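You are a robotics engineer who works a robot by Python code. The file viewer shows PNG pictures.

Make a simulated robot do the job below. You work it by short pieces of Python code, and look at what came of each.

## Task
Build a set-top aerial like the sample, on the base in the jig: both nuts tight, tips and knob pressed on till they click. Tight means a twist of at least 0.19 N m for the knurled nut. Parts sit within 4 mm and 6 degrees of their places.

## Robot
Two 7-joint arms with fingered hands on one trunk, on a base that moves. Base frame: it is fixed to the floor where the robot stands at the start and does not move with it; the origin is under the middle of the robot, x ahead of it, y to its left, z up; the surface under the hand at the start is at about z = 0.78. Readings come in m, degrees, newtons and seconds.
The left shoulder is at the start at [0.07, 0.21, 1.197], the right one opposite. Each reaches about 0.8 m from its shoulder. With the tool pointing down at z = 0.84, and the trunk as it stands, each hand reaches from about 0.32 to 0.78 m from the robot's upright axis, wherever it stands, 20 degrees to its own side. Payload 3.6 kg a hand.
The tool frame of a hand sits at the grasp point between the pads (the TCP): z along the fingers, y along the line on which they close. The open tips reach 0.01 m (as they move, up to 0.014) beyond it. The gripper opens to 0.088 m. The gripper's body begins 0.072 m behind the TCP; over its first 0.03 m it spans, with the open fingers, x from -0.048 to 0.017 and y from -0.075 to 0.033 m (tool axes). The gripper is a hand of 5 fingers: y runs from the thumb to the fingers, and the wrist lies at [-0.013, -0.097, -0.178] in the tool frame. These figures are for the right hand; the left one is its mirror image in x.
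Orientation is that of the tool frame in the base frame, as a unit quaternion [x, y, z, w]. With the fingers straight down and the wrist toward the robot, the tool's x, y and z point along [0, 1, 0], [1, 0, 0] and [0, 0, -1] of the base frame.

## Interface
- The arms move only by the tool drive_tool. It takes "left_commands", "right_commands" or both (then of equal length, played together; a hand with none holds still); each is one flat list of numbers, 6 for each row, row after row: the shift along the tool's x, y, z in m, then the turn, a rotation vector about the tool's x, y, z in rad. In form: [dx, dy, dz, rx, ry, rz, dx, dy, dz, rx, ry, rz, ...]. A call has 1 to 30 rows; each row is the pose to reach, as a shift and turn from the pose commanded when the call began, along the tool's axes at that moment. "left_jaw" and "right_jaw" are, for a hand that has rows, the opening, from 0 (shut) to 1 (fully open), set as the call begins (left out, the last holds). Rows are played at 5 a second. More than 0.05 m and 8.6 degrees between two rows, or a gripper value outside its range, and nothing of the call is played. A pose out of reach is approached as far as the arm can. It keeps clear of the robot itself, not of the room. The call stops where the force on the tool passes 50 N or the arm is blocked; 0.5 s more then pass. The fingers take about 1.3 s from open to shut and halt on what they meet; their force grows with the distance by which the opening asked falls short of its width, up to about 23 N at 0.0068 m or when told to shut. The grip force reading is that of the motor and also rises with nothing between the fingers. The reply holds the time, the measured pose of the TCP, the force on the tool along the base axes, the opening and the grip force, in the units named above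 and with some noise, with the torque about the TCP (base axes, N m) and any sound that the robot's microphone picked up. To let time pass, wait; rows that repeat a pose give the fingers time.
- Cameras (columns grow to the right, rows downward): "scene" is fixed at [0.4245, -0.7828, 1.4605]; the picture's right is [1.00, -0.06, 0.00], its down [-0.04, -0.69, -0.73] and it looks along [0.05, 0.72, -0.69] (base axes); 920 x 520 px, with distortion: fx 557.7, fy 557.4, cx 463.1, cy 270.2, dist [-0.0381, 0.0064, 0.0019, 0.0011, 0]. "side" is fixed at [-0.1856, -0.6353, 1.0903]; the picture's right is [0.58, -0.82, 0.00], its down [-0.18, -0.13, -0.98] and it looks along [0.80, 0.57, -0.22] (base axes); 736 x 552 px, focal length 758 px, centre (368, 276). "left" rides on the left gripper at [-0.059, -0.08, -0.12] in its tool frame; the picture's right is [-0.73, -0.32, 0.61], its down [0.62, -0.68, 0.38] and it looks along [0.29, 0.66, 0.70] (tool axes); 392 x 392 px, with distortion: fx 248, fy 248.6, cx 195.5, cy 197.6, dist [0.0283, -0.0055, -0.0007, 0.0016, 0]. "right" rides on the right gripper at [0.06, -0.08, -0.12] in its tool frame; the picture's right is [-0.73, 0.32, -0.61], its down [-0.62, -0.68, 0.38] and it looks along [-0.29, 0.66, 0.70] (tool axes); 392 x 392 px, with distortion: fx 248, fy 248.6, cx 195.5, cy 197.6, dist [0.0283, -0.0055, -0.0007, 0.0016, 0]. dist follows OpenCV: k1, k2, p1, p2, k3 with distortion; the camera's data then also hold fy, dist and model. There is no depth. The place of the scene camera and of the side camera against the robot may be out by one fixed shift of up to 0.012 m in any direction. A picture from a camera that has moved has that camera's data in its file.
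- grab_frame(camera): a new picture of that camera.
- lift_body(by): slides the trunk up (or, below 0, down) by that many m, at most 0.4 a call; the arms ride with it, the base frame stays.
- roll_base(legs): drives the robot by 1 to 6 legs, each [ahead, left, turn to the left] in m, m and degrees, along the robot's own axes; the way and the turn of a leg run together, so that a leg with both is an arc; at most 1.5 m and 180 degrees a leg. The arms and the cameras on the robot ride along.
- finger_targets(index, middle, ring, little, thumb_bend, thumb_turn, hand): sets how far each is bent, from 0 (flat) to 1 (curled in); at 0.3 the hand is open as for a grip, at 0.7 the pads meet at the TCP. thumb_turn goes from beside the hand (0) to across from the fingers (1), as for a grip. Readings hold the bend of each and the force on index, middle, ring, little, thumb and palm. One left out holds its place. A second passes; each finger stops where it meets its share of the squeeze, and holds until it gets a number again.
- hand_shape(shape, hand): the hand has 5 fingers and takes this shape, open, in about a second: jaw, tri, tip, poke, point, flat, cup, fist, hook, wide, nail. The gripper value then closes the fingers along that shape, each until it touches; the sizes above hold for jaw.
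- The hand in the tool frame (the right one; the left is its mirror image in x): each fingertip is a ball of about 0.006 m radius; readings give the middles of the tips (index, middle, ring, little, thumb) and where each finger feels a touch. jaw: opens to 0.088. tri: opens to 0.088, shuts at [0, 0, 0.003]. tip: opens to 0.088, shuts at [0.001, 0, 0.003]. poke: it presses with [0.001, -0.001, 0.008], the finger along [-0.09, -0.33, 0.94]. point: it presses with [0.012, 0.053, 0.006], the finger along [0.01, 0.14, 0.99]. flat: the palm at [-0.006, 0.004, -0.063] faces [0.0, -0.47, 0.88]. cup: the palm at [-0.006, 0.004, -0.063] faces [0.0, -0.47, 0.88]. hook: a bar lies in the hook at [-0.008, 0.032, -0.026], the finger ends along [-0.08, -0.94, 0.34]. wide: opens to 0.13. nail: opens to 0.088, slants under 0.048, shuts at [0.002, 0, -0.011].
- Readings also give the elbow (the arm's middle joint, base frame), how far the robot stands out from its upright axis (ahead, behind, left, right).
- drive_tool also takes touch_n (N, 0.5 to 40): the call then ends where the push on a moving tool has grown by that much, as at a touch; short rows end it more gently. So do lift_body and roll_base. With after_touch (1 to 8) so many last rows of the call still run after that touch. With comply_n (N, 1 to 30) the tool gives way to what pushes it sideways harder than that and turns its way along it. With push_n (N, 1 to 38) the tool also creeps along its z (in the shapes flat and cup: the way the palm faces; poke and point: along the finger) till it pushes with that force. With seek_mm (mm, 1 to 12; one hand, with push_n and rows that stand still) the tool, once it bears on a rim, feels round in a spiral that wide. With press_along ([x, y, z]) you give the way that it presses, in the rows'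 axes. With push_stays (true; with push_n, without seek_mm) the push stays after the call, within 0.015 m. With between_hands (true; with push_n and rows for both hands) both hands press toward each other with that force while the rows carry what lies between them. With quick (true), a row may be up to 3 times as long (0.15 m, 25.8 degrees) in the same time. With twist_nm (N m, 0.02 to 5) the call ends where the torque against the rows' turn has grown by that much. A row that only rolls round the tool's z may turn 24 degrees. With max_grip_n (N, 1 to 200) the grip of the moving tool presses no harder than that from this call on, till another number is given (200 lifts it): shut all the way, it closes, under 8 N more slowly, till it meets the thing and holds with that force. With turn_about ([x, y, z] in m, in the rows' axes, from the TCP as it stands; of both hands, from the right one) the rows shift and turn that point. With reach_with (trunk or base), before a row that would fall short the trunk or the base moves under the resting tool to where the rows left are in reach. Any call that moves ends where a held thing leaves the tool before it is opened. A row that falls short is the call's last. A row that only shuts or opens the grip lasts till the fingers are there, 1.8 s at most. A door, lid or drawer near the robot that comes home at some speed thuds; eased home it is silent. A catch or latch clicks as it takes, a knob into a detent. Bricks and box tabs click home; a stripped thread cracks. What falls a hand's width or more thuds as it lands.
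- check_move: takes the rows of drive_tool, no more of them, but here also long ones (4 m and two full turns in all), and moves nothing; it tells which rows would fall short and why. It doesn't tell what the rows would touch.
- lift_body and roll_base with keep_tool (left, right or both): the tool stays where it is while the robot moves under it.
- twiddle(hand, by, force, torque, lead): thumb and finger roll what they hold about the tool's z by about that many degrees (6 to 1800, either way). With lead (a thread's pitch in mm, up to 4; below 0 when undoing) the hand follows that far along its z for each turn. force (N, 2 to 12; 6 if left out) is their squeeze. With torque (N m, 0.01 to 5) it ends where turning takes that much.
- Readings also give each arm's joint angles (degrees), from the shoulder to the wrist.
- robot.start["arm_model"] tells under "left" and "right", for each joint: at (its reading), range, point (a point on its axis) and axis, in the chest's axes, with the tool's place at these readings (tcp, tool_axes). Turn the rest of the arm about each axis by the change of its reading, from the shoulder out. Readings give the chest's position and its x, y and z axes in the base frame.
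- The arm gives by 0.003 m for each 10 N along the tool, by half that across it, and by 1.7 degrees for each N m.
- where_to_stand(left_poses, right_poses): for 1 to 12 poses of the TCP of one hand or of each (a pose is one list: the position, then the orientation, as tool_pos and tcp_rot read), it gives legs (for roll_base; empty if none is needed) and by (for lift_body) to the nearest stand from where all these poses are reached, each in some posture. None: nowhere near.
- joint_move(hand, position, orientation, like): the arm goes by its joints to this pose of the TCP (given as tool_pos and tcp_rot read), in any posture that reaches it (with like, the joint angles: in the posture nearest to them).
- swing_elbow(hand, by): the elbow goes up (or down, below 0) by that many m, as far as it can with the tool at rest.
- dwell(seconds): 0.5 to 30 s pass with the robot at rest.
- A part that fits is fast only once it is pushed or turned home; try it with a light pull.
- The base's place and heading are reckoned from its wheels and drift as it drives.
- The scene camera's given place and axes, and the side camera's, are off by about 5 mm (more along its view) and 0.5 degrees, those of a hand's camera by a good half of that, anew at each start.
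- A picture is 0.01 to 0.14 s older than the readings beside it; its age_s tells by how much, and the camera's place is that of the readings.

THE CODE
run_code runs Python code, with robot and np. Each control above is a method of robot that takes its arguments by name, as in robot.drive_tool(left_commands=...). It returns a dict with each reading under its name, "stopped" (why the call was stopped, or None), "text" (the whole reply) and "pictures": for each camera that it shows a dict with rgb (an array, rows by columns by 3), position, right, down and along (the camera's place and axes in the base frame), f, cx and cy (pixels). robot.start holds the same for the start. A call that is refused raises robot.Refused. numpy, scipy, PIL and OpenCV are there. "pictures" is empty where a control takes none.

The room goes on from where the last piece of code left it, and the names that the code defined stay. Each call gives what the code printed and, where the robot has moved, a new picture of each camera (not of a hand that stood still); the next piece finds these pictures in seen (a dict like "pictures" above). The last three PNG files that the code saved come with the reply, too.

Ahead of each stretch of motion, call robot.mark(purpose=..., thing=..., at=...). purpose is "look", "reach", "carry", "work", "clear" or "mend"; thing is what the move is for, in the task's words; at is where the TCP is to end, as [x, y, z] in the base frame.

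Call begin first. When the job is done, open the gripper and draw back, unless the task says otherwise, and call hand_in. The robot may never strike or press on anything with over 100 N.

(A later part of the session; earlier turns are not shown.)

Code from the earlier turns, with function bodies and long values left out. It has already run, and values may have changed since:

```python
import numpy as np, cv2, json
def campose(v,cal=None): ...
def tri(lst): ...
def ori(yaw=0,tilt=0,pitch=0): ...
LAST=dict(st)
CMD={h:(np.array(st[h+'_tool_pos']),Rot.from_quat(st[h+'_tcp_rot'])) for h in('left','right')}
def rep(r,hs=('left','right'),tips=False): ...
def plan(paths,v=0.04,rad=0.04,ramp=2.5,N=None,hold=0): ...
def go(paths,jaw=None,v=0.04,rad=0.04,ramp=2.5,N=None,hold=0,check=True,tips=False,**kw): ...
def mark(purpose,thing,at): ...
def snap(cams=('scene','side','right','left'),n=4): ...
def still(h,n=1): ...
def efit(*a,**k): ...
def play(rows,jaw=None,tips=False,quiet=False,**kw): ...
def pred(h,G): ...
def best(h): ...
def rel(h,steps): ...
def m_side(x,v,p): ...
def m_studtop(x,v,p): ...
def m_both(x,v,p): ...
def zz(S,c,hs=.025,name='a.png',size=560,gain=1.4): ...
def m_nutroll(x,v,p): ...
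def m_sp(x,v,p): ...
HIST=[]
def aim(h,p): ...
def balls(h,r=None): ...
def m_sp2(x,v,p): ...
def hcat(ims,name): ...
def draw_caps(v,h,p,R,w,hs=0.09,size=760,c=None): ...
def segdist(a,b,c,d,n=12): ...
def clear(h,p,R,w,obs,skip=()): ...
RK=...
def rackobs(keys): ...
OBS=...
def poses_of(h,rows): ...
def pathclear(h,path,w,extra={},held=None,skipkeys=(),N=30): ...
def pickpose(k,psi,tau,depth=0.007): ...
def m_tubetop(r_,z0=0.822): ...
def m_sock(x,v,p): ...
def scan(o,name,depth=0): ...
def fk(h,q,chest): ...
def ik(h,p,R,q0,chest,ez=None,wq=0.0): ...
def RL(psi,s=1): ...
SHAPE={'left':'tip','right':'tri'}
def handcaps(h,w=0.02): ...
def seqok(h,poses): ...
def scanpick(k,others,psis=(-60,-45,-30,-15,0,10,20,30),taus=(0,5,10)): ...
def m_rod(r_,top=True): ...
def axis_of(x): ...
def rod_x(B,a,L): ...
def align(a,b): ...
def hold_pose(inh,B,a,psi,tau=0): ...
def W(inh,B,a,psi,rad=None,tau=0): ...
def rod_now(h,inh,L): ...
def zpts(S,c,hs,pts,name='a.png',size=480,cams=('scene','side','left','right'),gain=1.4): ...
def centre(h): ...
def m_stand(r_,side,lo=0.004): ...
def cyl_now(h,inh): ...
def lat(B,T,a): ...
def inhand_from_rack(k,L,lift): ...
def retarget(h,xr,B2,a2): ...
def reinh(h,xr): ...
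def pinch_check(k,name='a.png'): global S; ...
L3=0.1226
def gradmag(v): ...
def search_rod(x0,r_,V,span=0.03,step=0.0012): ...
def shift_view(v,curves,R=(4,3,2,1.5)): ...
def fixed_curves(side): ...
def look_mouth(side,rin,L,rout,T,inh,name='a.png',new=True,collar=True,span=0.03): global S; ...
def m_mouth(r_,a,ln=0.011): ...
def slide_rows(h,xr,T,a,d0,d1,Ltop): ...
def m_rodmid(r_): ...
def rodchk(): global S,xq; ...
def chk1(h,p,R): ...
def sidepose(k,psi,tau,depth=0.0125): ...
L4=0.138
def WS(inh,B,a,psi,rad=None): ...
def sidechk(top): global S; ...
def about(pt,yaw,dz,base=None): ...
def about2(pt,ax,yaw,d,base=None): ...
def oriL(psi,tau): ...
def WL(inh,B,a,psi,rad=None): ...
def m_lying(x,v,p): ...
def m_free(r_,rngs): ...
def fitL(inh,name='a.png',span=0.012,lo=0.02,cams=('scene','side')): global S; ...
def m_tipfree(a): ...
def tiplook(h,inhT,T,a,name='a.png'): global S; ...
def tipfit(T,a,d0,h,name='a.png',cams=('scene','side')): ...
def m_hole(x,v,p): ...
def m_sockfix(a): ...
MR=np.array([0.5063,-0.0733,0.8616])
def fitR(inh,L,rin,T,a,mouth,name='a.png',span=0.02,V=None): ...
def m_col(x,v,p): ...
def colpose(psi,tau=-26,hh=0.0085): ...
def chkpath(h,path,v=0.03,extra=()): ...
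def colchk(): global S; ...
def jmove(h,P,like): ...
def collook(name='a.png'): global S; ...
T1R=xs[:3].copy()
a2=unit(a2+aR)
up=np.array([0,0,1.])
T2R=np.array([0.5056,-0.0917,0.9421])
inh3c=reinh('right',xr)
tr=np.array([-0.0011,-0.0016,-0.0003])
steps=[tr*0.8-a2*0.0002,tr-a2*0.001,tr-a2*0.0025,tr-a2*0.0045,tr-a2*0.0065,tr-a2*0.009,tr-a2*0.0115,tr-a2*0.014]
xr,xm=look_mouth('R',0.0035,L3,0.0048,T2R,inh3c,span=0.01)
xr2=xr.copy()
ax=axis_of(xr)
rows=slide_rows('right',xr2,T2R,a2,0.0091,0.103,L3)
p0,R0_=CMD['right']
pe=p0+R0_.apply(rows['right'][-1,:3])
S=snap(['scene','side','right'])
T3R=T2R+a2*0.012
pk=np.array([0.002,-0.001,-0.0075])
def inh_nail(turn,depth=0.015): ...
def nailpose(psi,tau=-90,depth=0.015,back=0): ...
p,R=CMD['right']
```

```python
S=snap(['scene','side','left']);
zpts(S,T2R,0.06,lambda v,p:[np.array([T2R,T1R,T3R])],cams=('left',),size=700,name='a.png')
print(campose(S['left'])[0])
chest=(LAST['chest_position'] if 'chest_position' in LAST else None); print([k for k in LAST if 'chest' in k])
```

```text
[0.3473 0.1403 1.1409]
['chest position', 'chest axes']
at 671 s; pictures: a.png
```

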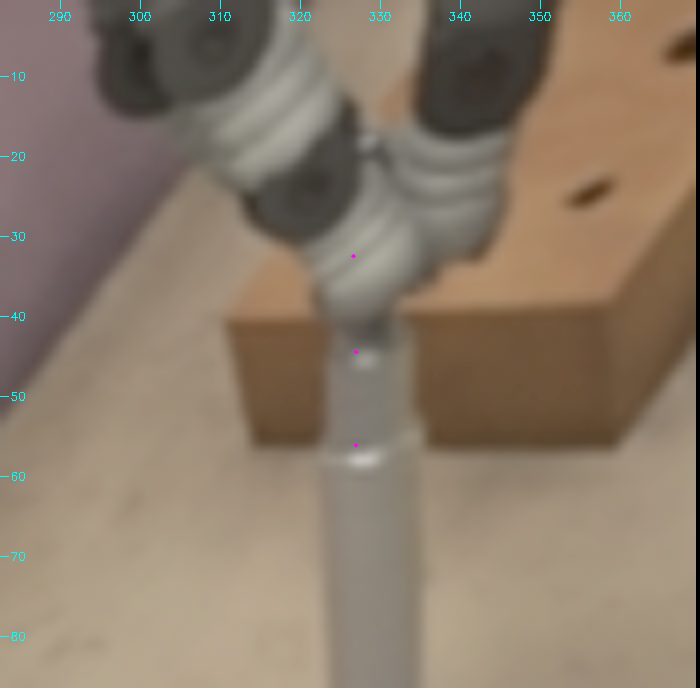

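```python
chest=np.array(LAST['chest position']); q0=np.array([50,55,-65,100,-140,20,-140.])
print(robot.start['arm_model']['right']['range'])
def armcaps(P,ez=None,q=q0):
    q_,e,el,mg=ik('right',P[0],P[1],q,chest,ez=ez); _,_,pts=fk('right',q_,chest)
    C=[(P[0]+P[1].apply(a),P[0]+P[1].apply(b),r_) for a,b,r_ in handcaps('right',0.0)]
    C+=[(pts[3],pts[5],0.05),(pts[1],pts[3],0.06)]
    return C,q_,e,el,mg,pts
for ps2 in(-30,-20,-10,0,10):
  for turn,hh in((0,0.02),(22,0.007),(22,-0.085)):
    P=WS(inh_nail(turn),T3R+a2*hh,a2,ps2); C,q_,e,el,mg,pts=armcaps(P); o=[]
    for c in('scene','side'):
        cp=campose(S[c])[0]; d=[min(segdist(a,b,cp,tg,60)-r_ for a,b,r_ in C) for tg in (T3R,T3R+a2*0.03)]; o.append((c,np.round(d,3)))
    print(ps2,turn,hh,P[0].round(3),'q',q_.round(0),'mg',round(mg),'elbow',el.round(2),'wrist',pts[5].round(3),o)
```

```text
[[-66.0, 170.0], [-23.0, 147.0], [-147.0, 147.0], [2.0, 144.0], [-164.0, 164.0], [-81.0, 81.0], [-172.0, 172.0]]
-30 0 0.02 [ 0.508 -0.117  1.093] q [  35.   61.  -60.  131.  -38.  -40. -165.] mg 7 elbow [ 0.18 -0.47  1.07] wrist [ 0.336 -0.217  1.057] [('scene', array([0.017, 0.006])), ('side', array([ 0.017, -0.003]))]
-30 22 0.007 [ 0.509 -0.115  1.083] q [  26.   49.  -58.  121.  -73.  -48. -133.] mg 23 elbow [ 0.18 -0.42  1.01] wrist [ 0.344 -0.184  0.987] [('scene', array([ 0.004, -0.004])), ('side', array([-0.049, -0.045]))]
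-30 22 -0.085 [ 0.51  -0.096  0.993] q [   3.   28.  -36.  105. -111.  -30. -114.] mg 39 elbow [ 0.11 -0.34  0.92] wrist [ 0.345 -0.165  0.897] [('scene', array([0.001, 0.006])), ('side', array([-0.012,  0.003]))]
-20 0 0.02 [ 0.507 -0.116  1.093] q [  42.   65.  -66.  126.  -53.  -28. -145.] mg 18 elbow [ 0.18 -0.48  1.09] wrist [ 0.356 -0.245  1.052] [('scene', array([ 0.009, -0.005])), ('side', array([0.021, 0.   ]))]
-20 22 0.007 [ 0.508 -0.114  1.084] q [  25.   52.  -56.  117.  -87.  -38. -115.] mg 27 elbow [ 0.17 -0.43  1.02] wrist [ 0.361 -0.211  0.982] [('scene', array([-0.003, -0.008])), ('side', array([-0.046, -0.038]))]
-20 22 -0.085 [ 0.509 -0.095  0.993] q [  12.   37.  -46.  101. -118.  -35.  -96.] mg 43 elbow [ 0.14 -0.38  0.95] wrist [ 0.363 -0.193  0.892] [('scene', array([0.   , 0.006])), ('side', array([-0.02, -0.01]))]
-10 0 0.02 [ 0.506 -0.116  1.093] q [  41.   65.  -63.  120.  -85.  -17. -113.] mg 24 elbow [ 0.18 -0.48  1.09] wrist [ 0.38  -0.268  1.047] [('scene', array([ 0.004, -0.012])), ('side', array([0.037, 0.02 ]))]
-10 22 0.007 [ 0.506 -0.113  1.084] q [  38.   56.  -69.  112. -101.  -40.  -92.] mg 32 elbow [ 0.2  -0.45  1.05] wrist [ 0.384 -0.235  0.977] [('scene', array([-0.008, -0.014])), ('side', array([-0.013, -0.008]))]
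-10 22 -0.085 [ 0.507 -0.095  0.994] q [  21.   42.  -56.   96. -127.  -40.  -78.] mg 37 elbow [ 0.17 -0.4   0.98] wrist [ 0.385 -0.216  0.887] [('scene', array([0.   , 0.006])), ('side', array([-0.056, -0.045]))]
0 0 0.02 [ 0.505 -0.115  1.093] q [  50.   65.  -72.  113. -128.  -21.  -68.] mg 31 elbow [ 0.19 -0.48  1.11] wrist [ 0.408 -0.287  1.044] [('scene', array([-0.003, -0.016])), ('side', array([0.053, 0.04 ]))]
0 22 0.007 [ 0.505 -0.113  1.084] q [  44.   56.  -73.  105. -119.  -42.  -70.] mg 39 elbow [ 0.21 -0.45  1.06] wrist [ 0.41  -0.254  0.973] [('scene', array([-0.014, -0.015])), ('side', array([0.018, 0.008]))]
0 22 -0.085 [ 0.506 -0.094  0.994] q [  35.   45.  -72.   90. -131.  -49.  -66.] mg 32 elbow [ 0.21 -0.41  1.01] wrist [ 0.411 -0.236  0.883] [('scene', array([0.001, 0.006])), ('side', array([-0.024, -0.037]))]
10 0 0.02 [ 0.503 -0.115  1.093] q [  18.   40.  -18.  105.  -49.   38. -162.] mg 10 elbow [ 0.17 -0.4   0.98] wrist [ 0.439 -0.301  1.041] [('scene', array([-0.014, -0.013])), ('side', array([-0.055, -0.044]))]
10 22 0.007 [ 0.503 -0.113  1.084] q [  45.   54.  -72.   98. -138.  -46.  -49.] mg 26 elbow [ 0.22 -0.44  1.06] wrist [ 0.439 -0.269  0.971] [('scene', array([-0.017, -0.009])), ('side', array([0.021, 0.007]))]
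10 22 -0.085 [ 0.505 -0.094  0.994] q [  46.   45.  -86.   82. -135.  -59.  -55.] mg 22 elbow [ 0.24 -0.4   1.04] wrist [ 0.44  -0.25   0.881] [('scene', array([0.001, 0.005])), ('side', array([ 0.003, -0.011]))]
at 671 s; pictures: none, as the robot has not moved
```

```python
S=snap(['scene','side','right']); HIST.append(S)
m4=m_tubetop(0.0023); x4=efit(m4,[*RK['4a'][:3],*RK['4a'][:2]],[S['scene'],S['side']],prior=[.002,.002,.0005,.002,.002]); print(x4)
zpts(S,(x4[:3]+[x4[3],x4[4],0.822])/2,0.065,lambda v,p:m4(x4,v,p),cams=('scene','side'),size=900,name='a.png')
psi=-42; Pn,Rn=nailpose(psi); Pb,_=nailpose(psi,back=0.04); p,R=CMD['right']
path=[(p+a2*0.035,R,0.02),(np.array([0.53,-0.25,1.0]),ori(-16,-50),0.08),(Pb+[0,0,0.006],Rn)]
print(chkpath('right',path,0.035,extra=[(Pn,Rn),(Pn+[0,0,0.06],Rn)])); pathclear('right',path,0.02,skipkeys=('rodR',))
for P in poses_of('right',plan({'right':path},N=8)['right']):
    print(P[0].round(3),'wrist',(P[0]+P[1].apply([-0.013,-0.097,-0.178])).round(3))
```

```text
[ 0.6197 -0.3252  0.9264  0.6223 -0.319 ]
every row is in reach
clear mm [(np.float64(16.7), 6, '4a', 25), (np.float64(85.5), 0, 'sockR', 0)]
[ 0.502 -0.102  0.976] wrist [ 0.426 -0.162  1.154]
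[ 0.507 -0.133  0.991] wrist [ 0.422 -0.21   1.159]
[ 0.518 -0.186  0.995] wrist [ 0.412 -0.285  1.138]
[ 0.529 -0.237  0.996] wrist [ 0.4   -0.348  1.106]
[ 0.551 -0.28   0.974] wrist [ 0.394 -0.389  1.042]
[ 0.578 -0.317  0.942] wrist [ 0.398 -0.408  0.963]
[ 0.595 -0.339  0.923] wrist [ 0.406 -0.413  0.918]
[ 0.6   -0.347  0.916] wrist [ 0.409 -0.414  0.903]
at 671 s; pictures: scene, side, a.png
```

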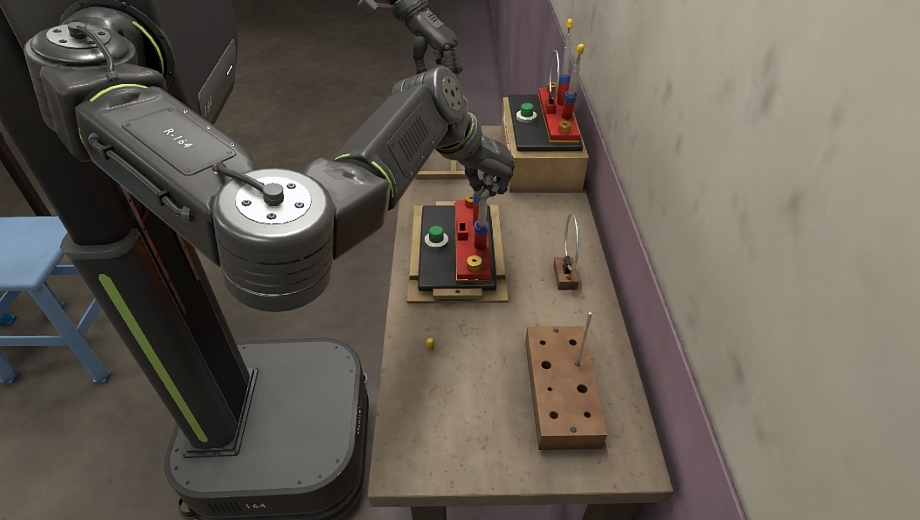

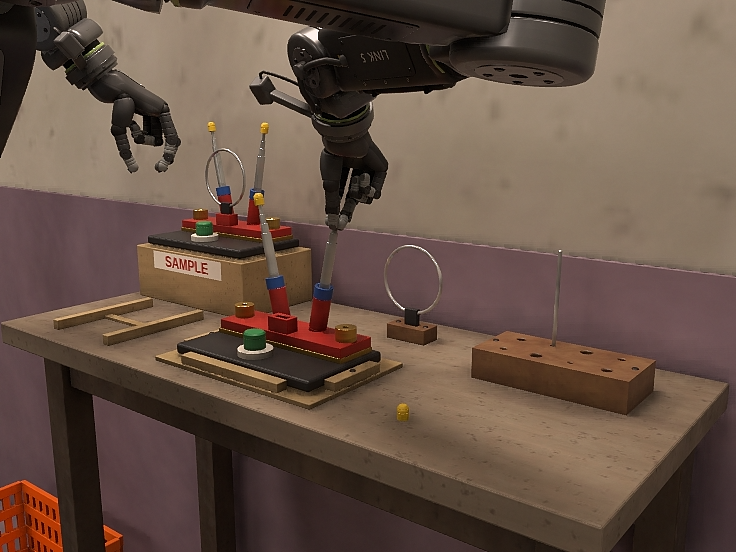

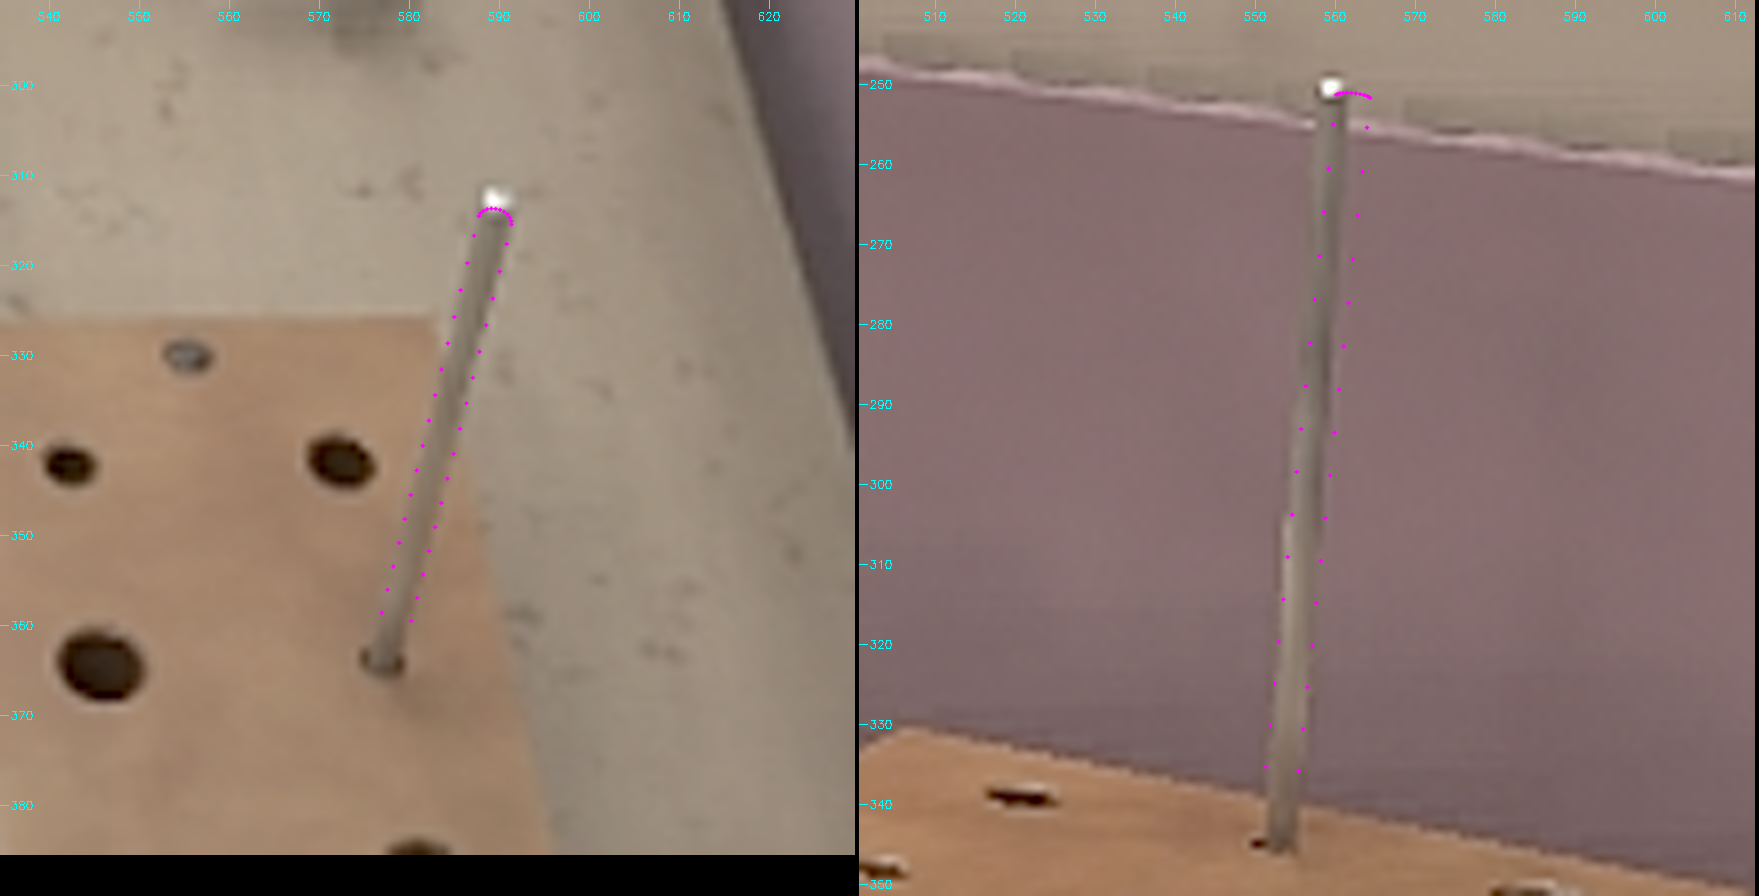

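```python
top4=tri([(S['scene'],(589.8,313.2)),(S['side'],(559.6,250.6))]); hole4=tri([(S['scene'],(577.0,364.0)),(S['side'],(552.7,345.2))]); print(top4,hole4)
p,R=CMD['right']
mark('clear','third tube of the right whip',p+a2*0.035)
play(still('right',2),jaw={'right':0.02})
path=[(p+a2*0.035,R,0.02),(np.array([0.525,-0.26,1.0]),ori(-16,-50),0.08),(Pb+[0,0,0.004],Rn)]
mark('reach','thin rod of the right whip',Pn)
go({'right':path},v=0.035,tips=True)
r=robot.hand_shape(shape='nail',hand='right'); SHAPE['right']='nail'; rep(r,['right'],True); print(r['right_elbow'])
S=snap(['scene','side','right','left']); HIST.append(S)
zpts(S,T3R,0.022,lambda v,p:m_mouth(0.0035,a2)(T3R,v,p),cams=('scene','side','left'),size=620,name='b.png')
zpts(S,top4-[0,0,0.015],0.04,lambda v,p:[np.array([top4,hole4])],cams=('scene','side','right'),size=620,name='a.png')
```

```text
[ 0.6207 -0.322   0.9268] [ 0.6216 -0.3193  0.8158]
t 672.4 stopped: None
   left_mean force [0.25, -0.09, -0.1]
   right_mean force [-0.12, 0.02, 0.0]
   right joints allow a turn about the tool's z of [120.0, -30.0]
  right [ 0.5035 -0.0973  0.957 ] err mm [ 1.3 -0.3  1.9] deg [-0.08 -0.11 -0.3 ] F [0.3, -0.3, -1.1] T [0.03, 0.01, -0.02] open 0.0212 grip 0.2 [0.0, 0.0, 0.1, 0.0, 0.0, 0.0]
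t 676.8 stopped: None
   right joints allow a turn about the tool's z of [40.0, -60.0]
  right [ 0.5985 -0.3461  0.9139] err mm [-1.5  0.4 -0.3] deg [-0.17  0.19  0.16] F [-1.0, 0.2, 0.3] T [0.02, 0.0, 0.0] open 0.021 grip 0.0 [0.0, 0.1, 0.0, 0.1, 0.0, 0.0]
    tips [[0.0068, 0.0159, 0.0029], [-0.007, 0.0156, 0.003], [-0.0211, -0.0058, -0.0467], [-0.0296, -0.0071, -0.0527], [0.0002, -0.0161, 0.0022]] joints [9.0, 48.8, -23.6, 81.4, -139.5, -14.6, -80.7]
t 677.7 stopped: None
  right [ 0.5986 -0.3458  0.9137] err mm [-1.4  0.7 -0.5] deg [-0.24  0.34  0.16] F [0.5, -0.7, 0.6] T [0.01, -0.01, 0.03] open 0.084 grip 0.0 [0.0, 0.0, 0.0, 0.0, 0.0, 0.0]
    tips [[0.0007, 0.0457, 0.0032], [-0.0061, -0.0027, -0.0369], [-0.0211, -0.0058, -0.0467], [-0.0296, -0.0071, -0.0527], [0.0, -0.0505, 0.0003]] joints [9.0, 48.8, -23.5, 81.5, -139.4, -14.4, -80.9]
[0.1273, -0.4333, 0.9921]
at 678 s; pictures: scene, right, side, b.png, a.png
```

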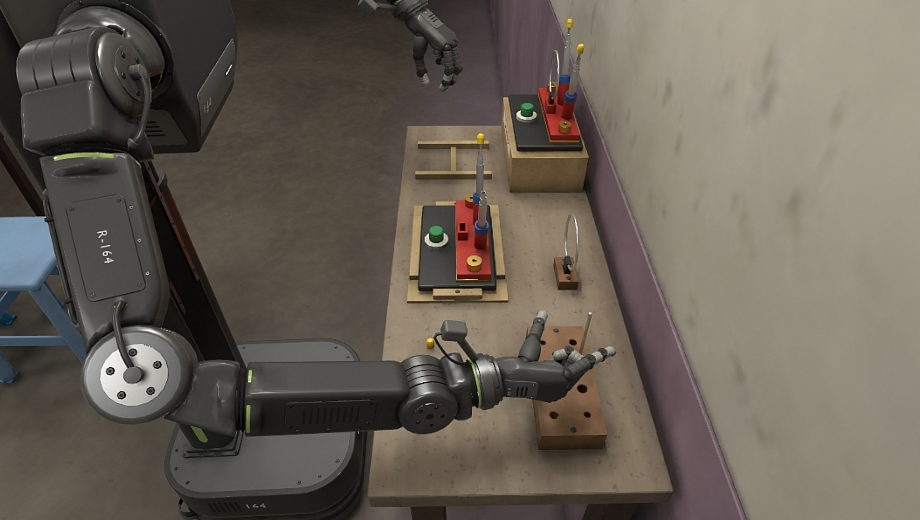

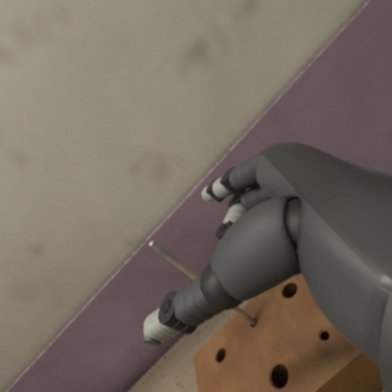

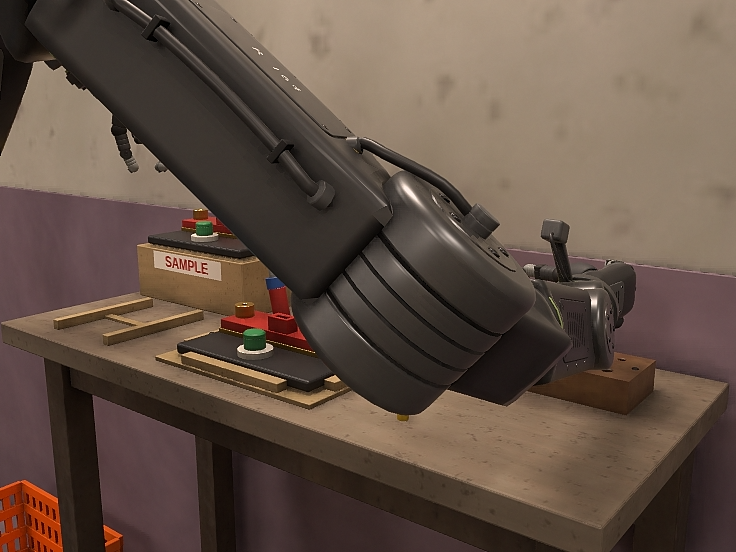

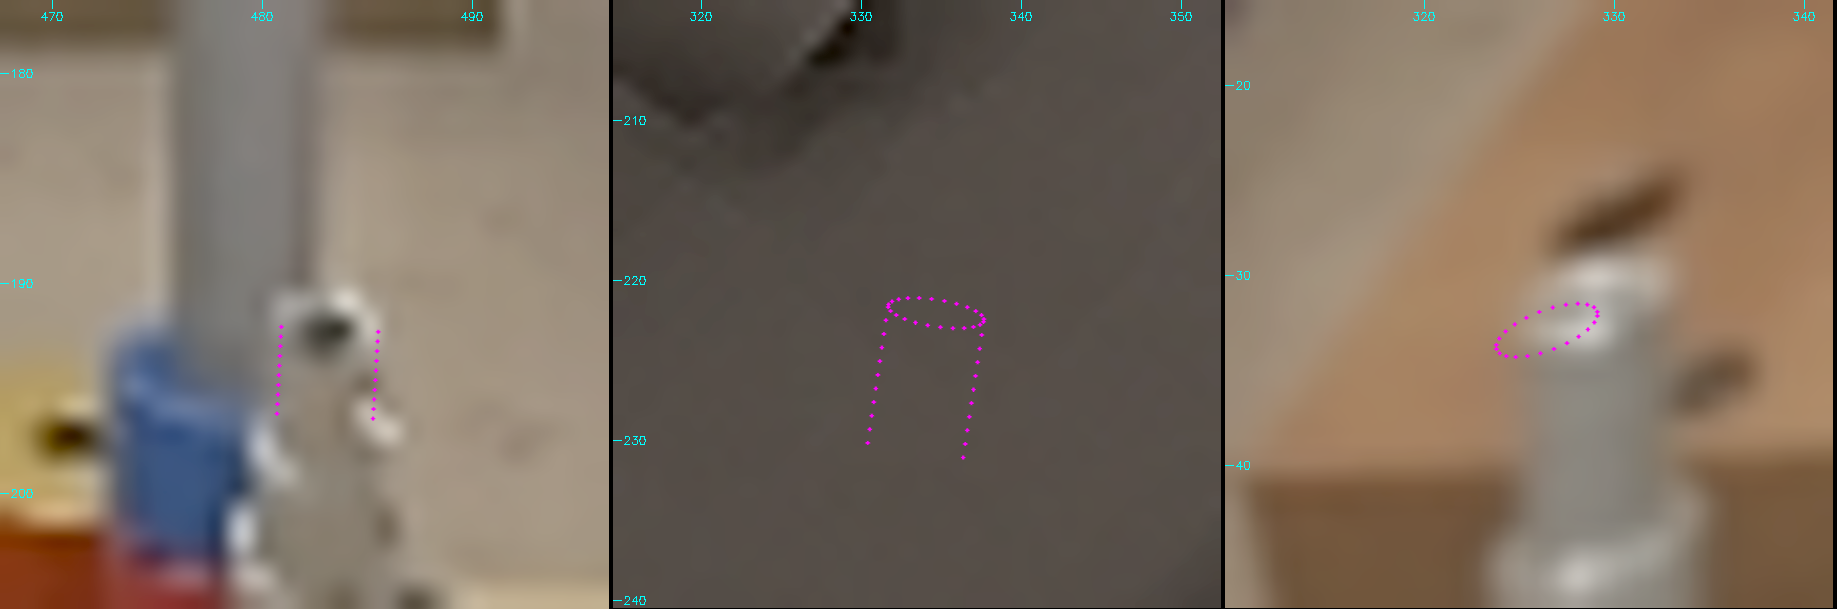

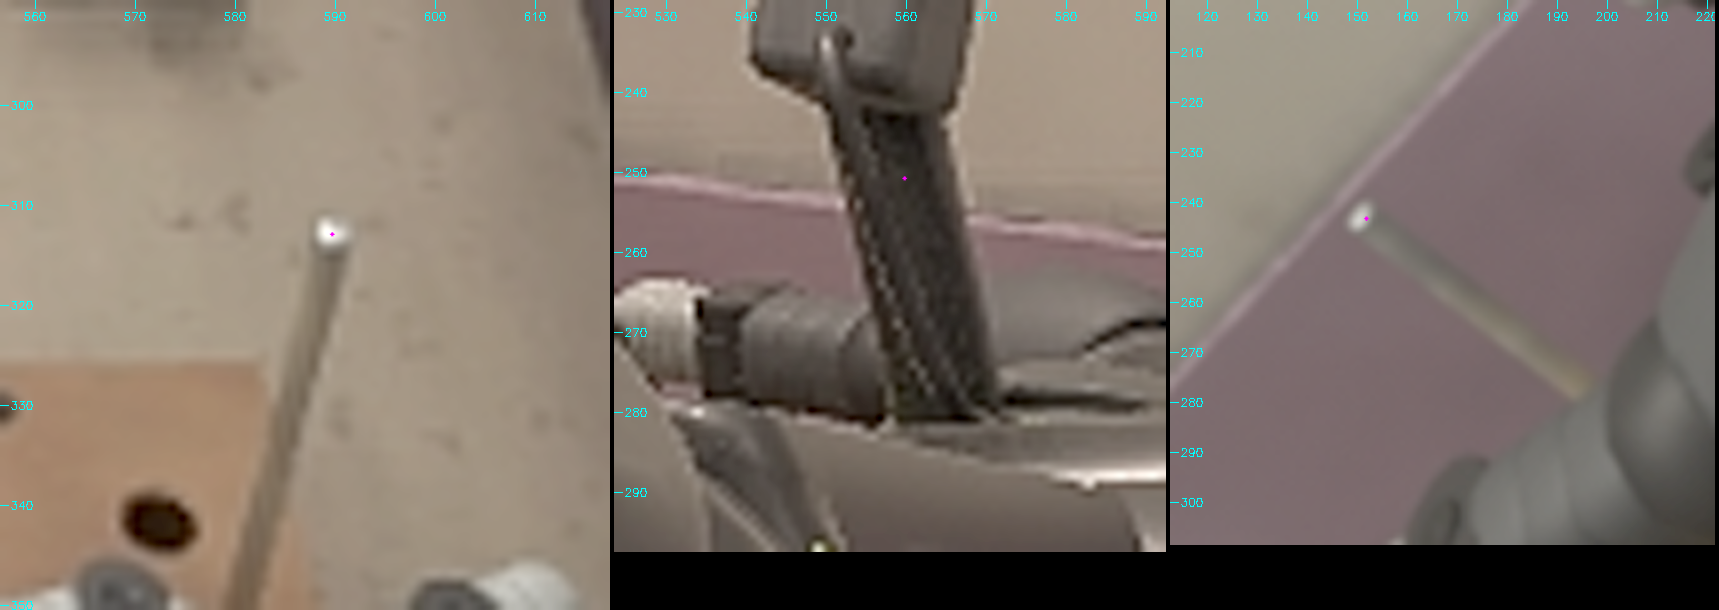

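```python
qn=np.array(LAST['right_joint angles']); chest=np.array(LAST['chest position'])
Pn,Rn=nailpose(-42)
for ps2 in(-60,-50,-42,-35,0,5):
    i0=inh_nail(0); i1=inh_nail(22); i2=inh_nail(30)
    ex=[(Pn,Rn),(Pn+[0,0,0.05],Rn),WS(i0,[0.57,-0.23,0.96],up,(-42+ps2)/2),WS(i0,T3R+a2*0.02,a2,ps2),WS(i1,T3R+a2*0.007,a2,ps2),WS(i2,T3R-a2*0.04,a2,ps2),WS(i2,T3R-a2*0.085,a2,ps2)]
    print(ps2,seqok('right',ex)[1][:200])
    for turn,hh in((0,0.02),(22,0.007),(30,-0.085)):
        P=WS(inh_nail(turn),T3R+a2*hh,a2,ps2); C,q_,e,el,mg,pts=armcaps(P,ez=1.0,q=qn); o=[]
        for c in('scene','side','left'):
            cp=campose(S[c])[0]; d=[min(segdist(a,b,cp,tg,60)-r_ for a,b,r_ in C) for tg in (T3R,T3R+a2*0.03)]; o.append((c,np.round(d,3)))
        print('   ',turn,hh,'q',q_.round(0),'mg',round(mg),'elbow',el.round(2),'wrist',pts[5].round(3),o)
```

```text
-60 right hand would fall short: row 4, 5 (row 4: joint 6, 7 at its end (1 is at the shoulder); short by 0.037 m and 4.0 degrees; another posture of the arm reaches the last pose; with reach_with the robo
    0 0.02 q [  -7.  -23.    1.  133. -164.   33. -114.] mg 0 elbow [ 0.06 -0.09  0.91] wrist [ 0.314 -0.165  1.046] [('scene', array([0.042, 0.026])), ('side', array([0.037, 0.026])), ('left', array([0.096, 0.073]))]
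    22 0.007 q [  28.   34.  -62.  122.  -63.  -81. -165.] mg 0 elbow [ 0.21 -0.36  0.97] wrist [ 0.325 -0.093  1.006] [('scene', array([0.028, 0.012])), ('side', array([-0.048, -0.036])), ('left', array([0.067, 0.047]))]
    30 -0.085 q [  21.   24.  -64.  100.  -82.  -81. -143.] mg 0 elbow [ 0.19 -0.31  0.93] wrist [ 0.338 -0.062  0.898] [('scene', array([-0.006,  0.004])), ('side', array([-0.008,  0.007])), ('left', array([ 0.004, -0.006]))]
-50 every row is in reach
    0 0.02 q [  -5.  -23.    2.  135. -164.   40. -113.] mg 0 elbow [ 0.07 -0.09  0.91] wrist [ 0.315 -0.169  1.061] [('scene', array([0.037, 0.021])), ('side', array([0.046, 0.032])), ('left', array([0.099, 0.075]))]
    22 0.007 q [  34.   42.  -69.  123.  -61.  -76. -154.] mg 5 elbow [ 0.21 -0.39  1.  ] wrist [ 0.326 -0.124  0.999] [('scene', array([0.02 , 0.008])), ('side', array([-0.049, -0.047])), ('left', array([0.07 , 0.048]))]
    30 -0.085 q [  30.   32.  -76.  101.  -78.  -81. -134.] mg 0 elbow [ 0.21 -0.35  0.96] wrist [ 0.337 -0.092  0.892] [('scene', array([-0.006,  0.005])), ('side', array([-0.044, -0.032])), ('left', array([ 0.004, -0.005]))]
-42 every row is in reach
    0 0.02 q [  -3.  -23.    5.  135. -156.   46. -118.] mg 0 elbow [ 0.08 -0.09  0.91] wrist [ 0.319 -0.181  1.065] [('scene', array([0.029, 0.017])), ('side', array([0.041, 0.026])), ('left', array([0.1  , 0.075]))]
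    22 0.007 q [  29.   45.  -64.  123.  -65.  -64. -148.] mg 17 elbow [ 0.2  -0.41  1.  ] wrist [ 0.33  -0.148  0.994] [('scene', array([0.014, 0.005])), ('side', array([-0.047, -0.049])), ('left', array([0.071, 0.048]))]
    30 -0.085 q [  38.   36.  -86.  102.  -77.  -81. -125.] mg 0 elbow [ 0.23 -0.37  0.99] wrist [ 0.34  -0.116  0.886] [('scene', array([-0.005,  0.006])), ('side', array([-0.042, -0.055])), ('left', array([ 0.004, -0.004]))]
-35 every row is in reach
    0 0.02 q [  -1.   12.   -7.  133. -164.   35.  -79.] mg 0 elbow [ 0.09 -0.27  0.9 ] wrist [ 0.329 -0.204  1.06 ] [('scene', array([0.022, 0.012])), ('side', array([ 0.001, -0.005])), ('left', array([0.101, 0.075]))]
    22 0.007 q [  25.   47.  -59.  122.  -69.  -53. -141.] mg 22 elbow [ 0.18 -0.42  1.  ] wrist [ 0.338 -0.17   0.99 ] [('scene', array([0.008, 0.   ])), ('side', array([-0.046, -0.052])), ('left', array([0.071, 0.048]))]
    30 -0.085 q [  39.   39.  -87.  101.  -81.  -76. -118.] mg 5 elbow [ 0.23 -0.38  1.  ] wrist [ 0.346 -0.136  0.882] [('scene', array([-0.004,  0.007])), ('side', array([-0.033, -0.047])), ('left', array([ 0.004, -0.003]))]
0 every row is in reach
    0 0.02 q [  30.   59.  -46.  113. -164.  -14.  -37.] mg 0 elbow [ 0.17 -0.46  1.06] wrist [ 0.408 -0.286  1.043] [('scene', array([-0.003, -0.016])), ('side', array([ 0.009, -0.003])), ('left', array([0.102, 0.075]))]
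    22 0.007 q [  22.   47.  -43.  105. -147.  -30.  -51.] mg 17 elbow [ 0.17 -0.42  1.  ] wrist [ 0.41  -0.254  0.973] [('scene', array([-0.014, -0.015])), ('side', array([-0.042, -0.053])), ('left', array([0.072, 0.048]))]
    30 -0.085 q [  35.   42.  -73.   86. -128.  -56.  -64.] mg 25 elbow [ 0.22 -0.39  1.  ] wrist [ 0.411 -0.22   0.866] [('scene', array([-0.004,  0.006])), ('side', array([-0.034, -0.047])), ('left', array([ 0.004, -0.   ]))]
5 every row is in reach
    0 0.02 q [  37.   60.  -54.  109. -164.  -21.  -35.] mg 0 elbow [ 0.19 -0.46  1.07] wrist [ 0.423 -0.293  1.041] [('scene', array([-0.008, -0.012])), ('side', array([0.024, 0.012])), ('left', array([0.102, 0.075]))]
    22 0.007 q [  23.   47.  -43.  101. -158.  -33.  -38.] mg 6 elbow [ 0.18 -0.42  1.  ] wrist [ 0.424 -0.262  0.972] [('scene', array([-0.016, -0.011])), ('side', array([-0.04 , -0.052])), ('left', array([0.072, 0.048]))]
    30 -0.085 q [  35.   41.  -72.   82. -136.  -58.  -55.] mg 23 elbow [ 0.22 -0.39  1.  ] wrist [ 0.424 -0.228  0.864] [('scene', array([-0.003,  0.006])), ('side', array([-0.033, -0.047])), ('left', array([0.004, 0.   ]))]
at 678 s; pictures: scene, side
```

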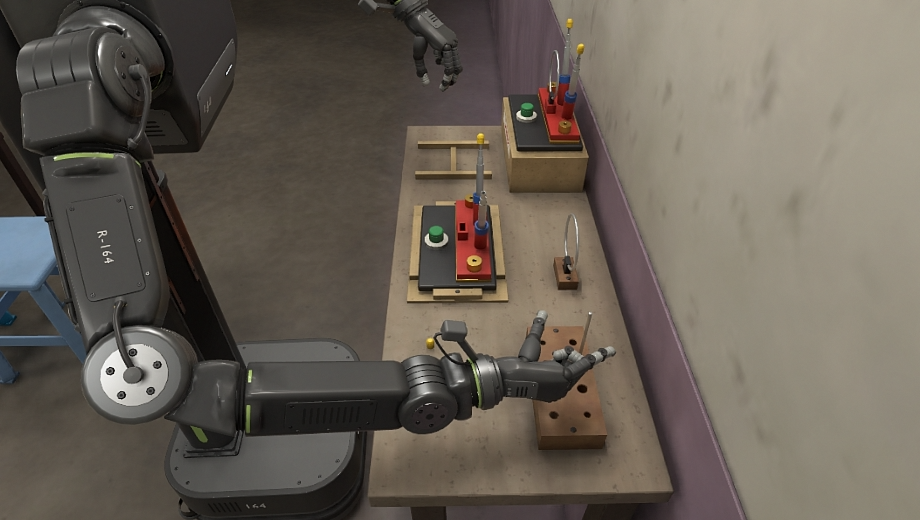

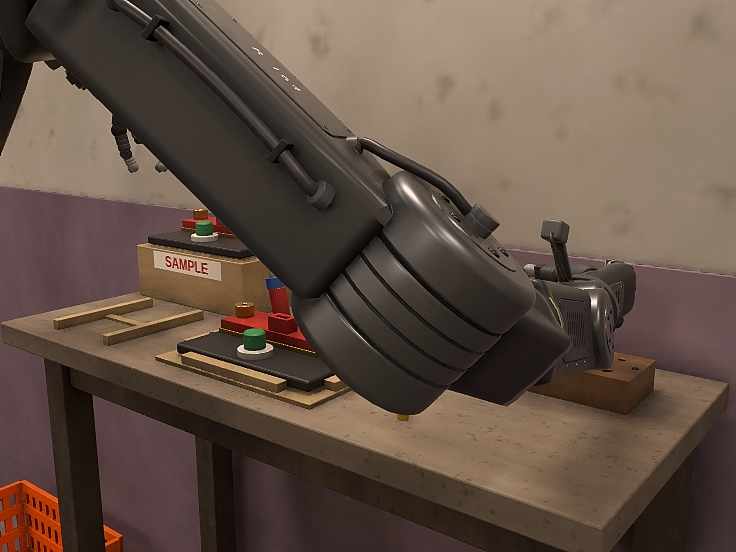

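```python
aim=top4+(hole4-top4)*(0.015/0.111); aim[:2]+=0.35*(hole4[:2]-aim[:2]); print(aim)
Pn=aim-Rn.apply(pk)
e=best('right')[0]-CMD['right'][0]; print('err',e)
mark('reach','thin rod of the right whip',Pn)
go({'right':[(Pn-Rn.apply([0,0,0.012]),Rn,0.01),(Pn,Rn)]},jaw={'right':0.016},v=0.008,tips=True)
def nailchk(name='a.png'):
    global S
    S=snap(['scene','side','right']); HIST.append(S)
    p,R=best('right'); T=p+R.apply(np.array(LAST['right_fingertips'])[[0,4]]); c=p+R.apply(pk)
    g=top4+(hole4-top4)*((top4[2]-c[2])/(top4[2]-hole4[2]))
    print('rod (as it stood) in tool mm',(R.inv().apply(g-p)*1000).round(1))
    zpts(S,c+[0,0,0.004],0.026,lambda v,p_:[T,np.array([top4,c])],cams=('scene','right'),size=900,name=name)
nailchk()
```

```text
[ 0.6211 -0.3208  0.9118]
err [-0.0015  0.0009 -0.0005]
t 679.9 stopped: None
   right joints allow a turn about the tool's z of [130.0, -60.0]
  right [ 0.6255 -0.3158  0.909 ] err mm [-1.4  0.1 -0.8] deg [-0.24  0.34  0.16] F [0.4, 0.0, 0.0] T [0.02, 0.04, -0.04] open 0.0177 grip 0.0 [0.0, 0.1, 0.1, 0.0, 0.0, 0.1]
    tips [[0.0019, 0.0136, -0.0101], [-0.0068, -0.0035, -0.0399], [-0.0215, -0.0056, -0.0453], [-0.0296, -0.0071, -0.0527], [0.0015, -0.016, -0.0117]] joints [14.4, 43.0, -25.5, 78.0, -140.8, -11.8, -83.5]
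rod (as it stood) in tool mm [ 2.   0.6 -7.2]
at 680 s; pictures: scene, right, side, a.png
```

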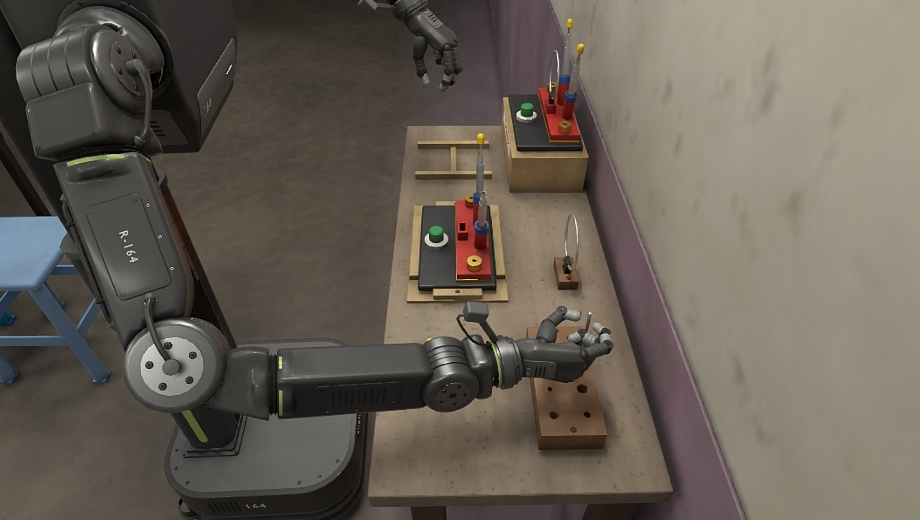

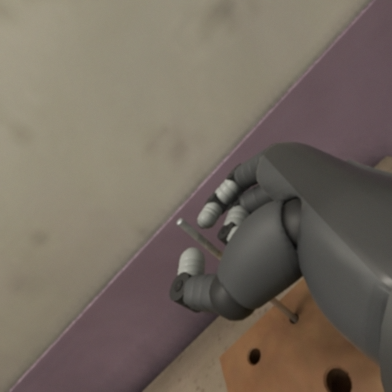

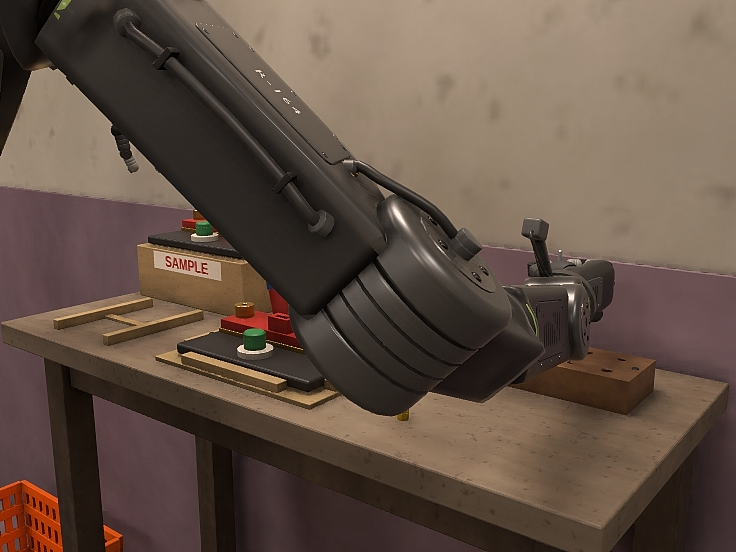

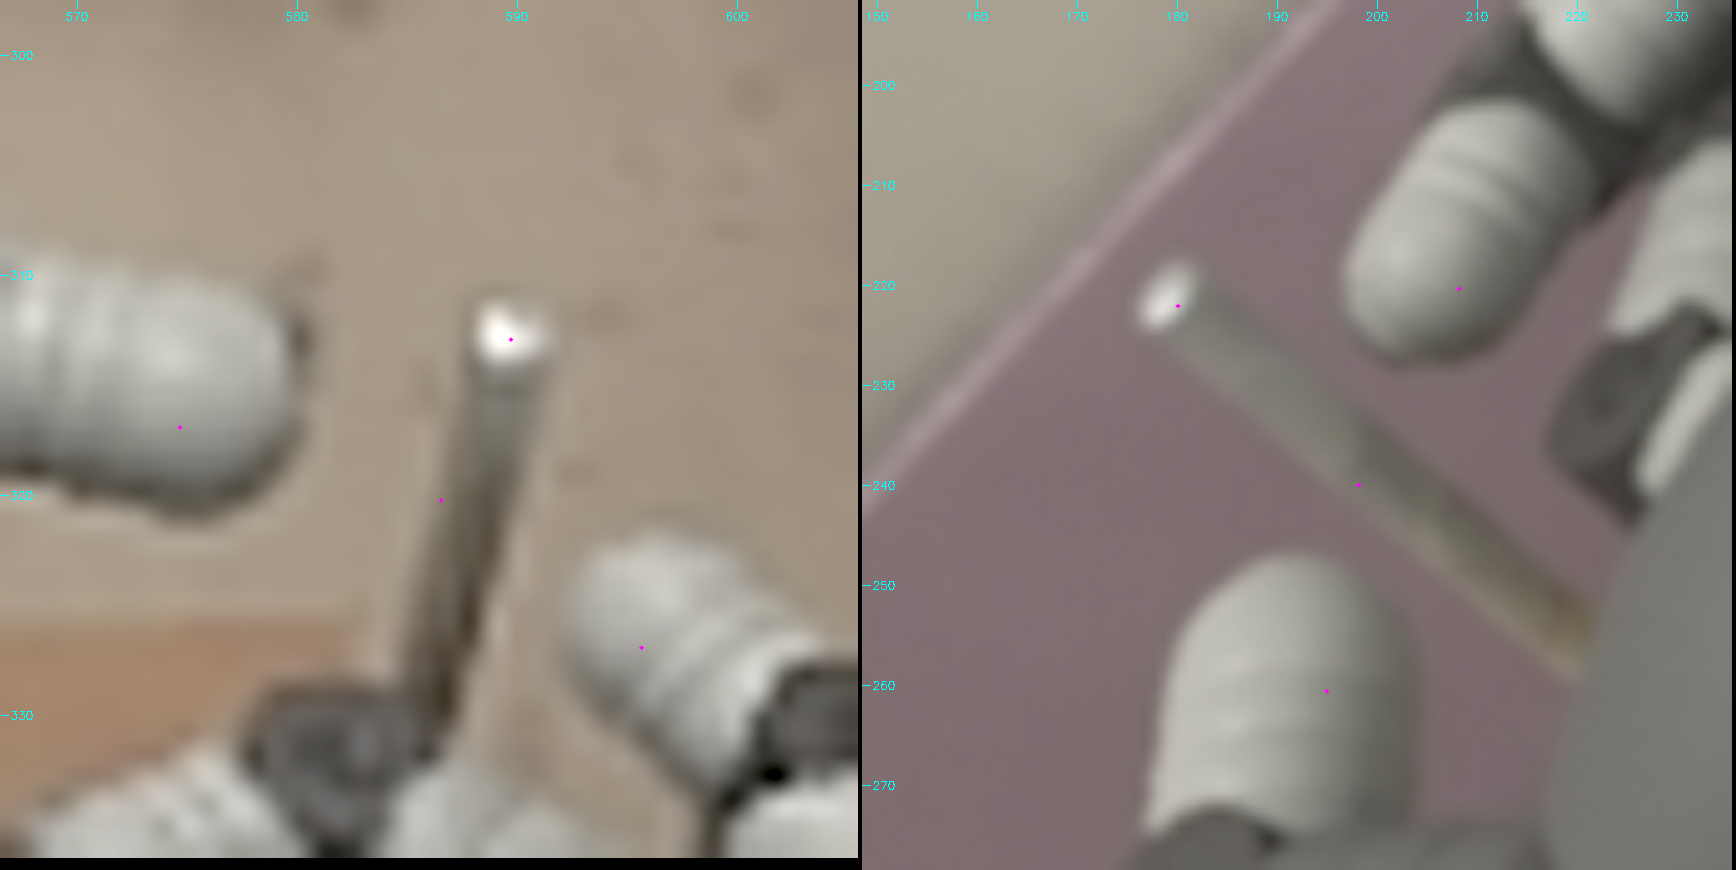

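```python
r=play({'right':np.array([[0,0.0004,0.001,0,0,0]]*6)},jaw={'right':0},max_grip_n=5,tips=True)
nailchk()
```

```text
t 681.8 stopped: None
   left_mean force [0.05, -0.07, -0.12]
   right_mean force [0.02, 0.14, 0.19]
   right_touch [[-0.0002, -0.0009, -0.0042], None, None, None, [-0.0006, -0.0055, -0.0051]]
   right joints allow a turn about the tool's z of [130.0, -60.0]
  right [ 0.6266 -0.3147  0.91  ] err mm [-1.2  0.8  0.2] deg [-0.24  0.34  0.16] F [-0.1, 0.0, -0.4] T [0.02, 0.0, 0.02] open 0.0001 grip 5.0 [4.4, 0.0, 0.1, 0.0, 4.4, 0.0]
    tips [[0.003, 0.0023, -0.0101], [-0.0058, -0.0028, -0.0456], [-0.0203, -0.0064, -0.0504], [-0.0304, -0.0051, -0.056], [0.0022, -0.01, -0.0107]] joints [14.3, 42.9, -25.4, 78.1, -140.8, -11.7, -83.6]
rod (as it stood) in tool mm [ 2.   0.6 -7.7]
at 682 s; pictures: scene, right, side, a.png
```

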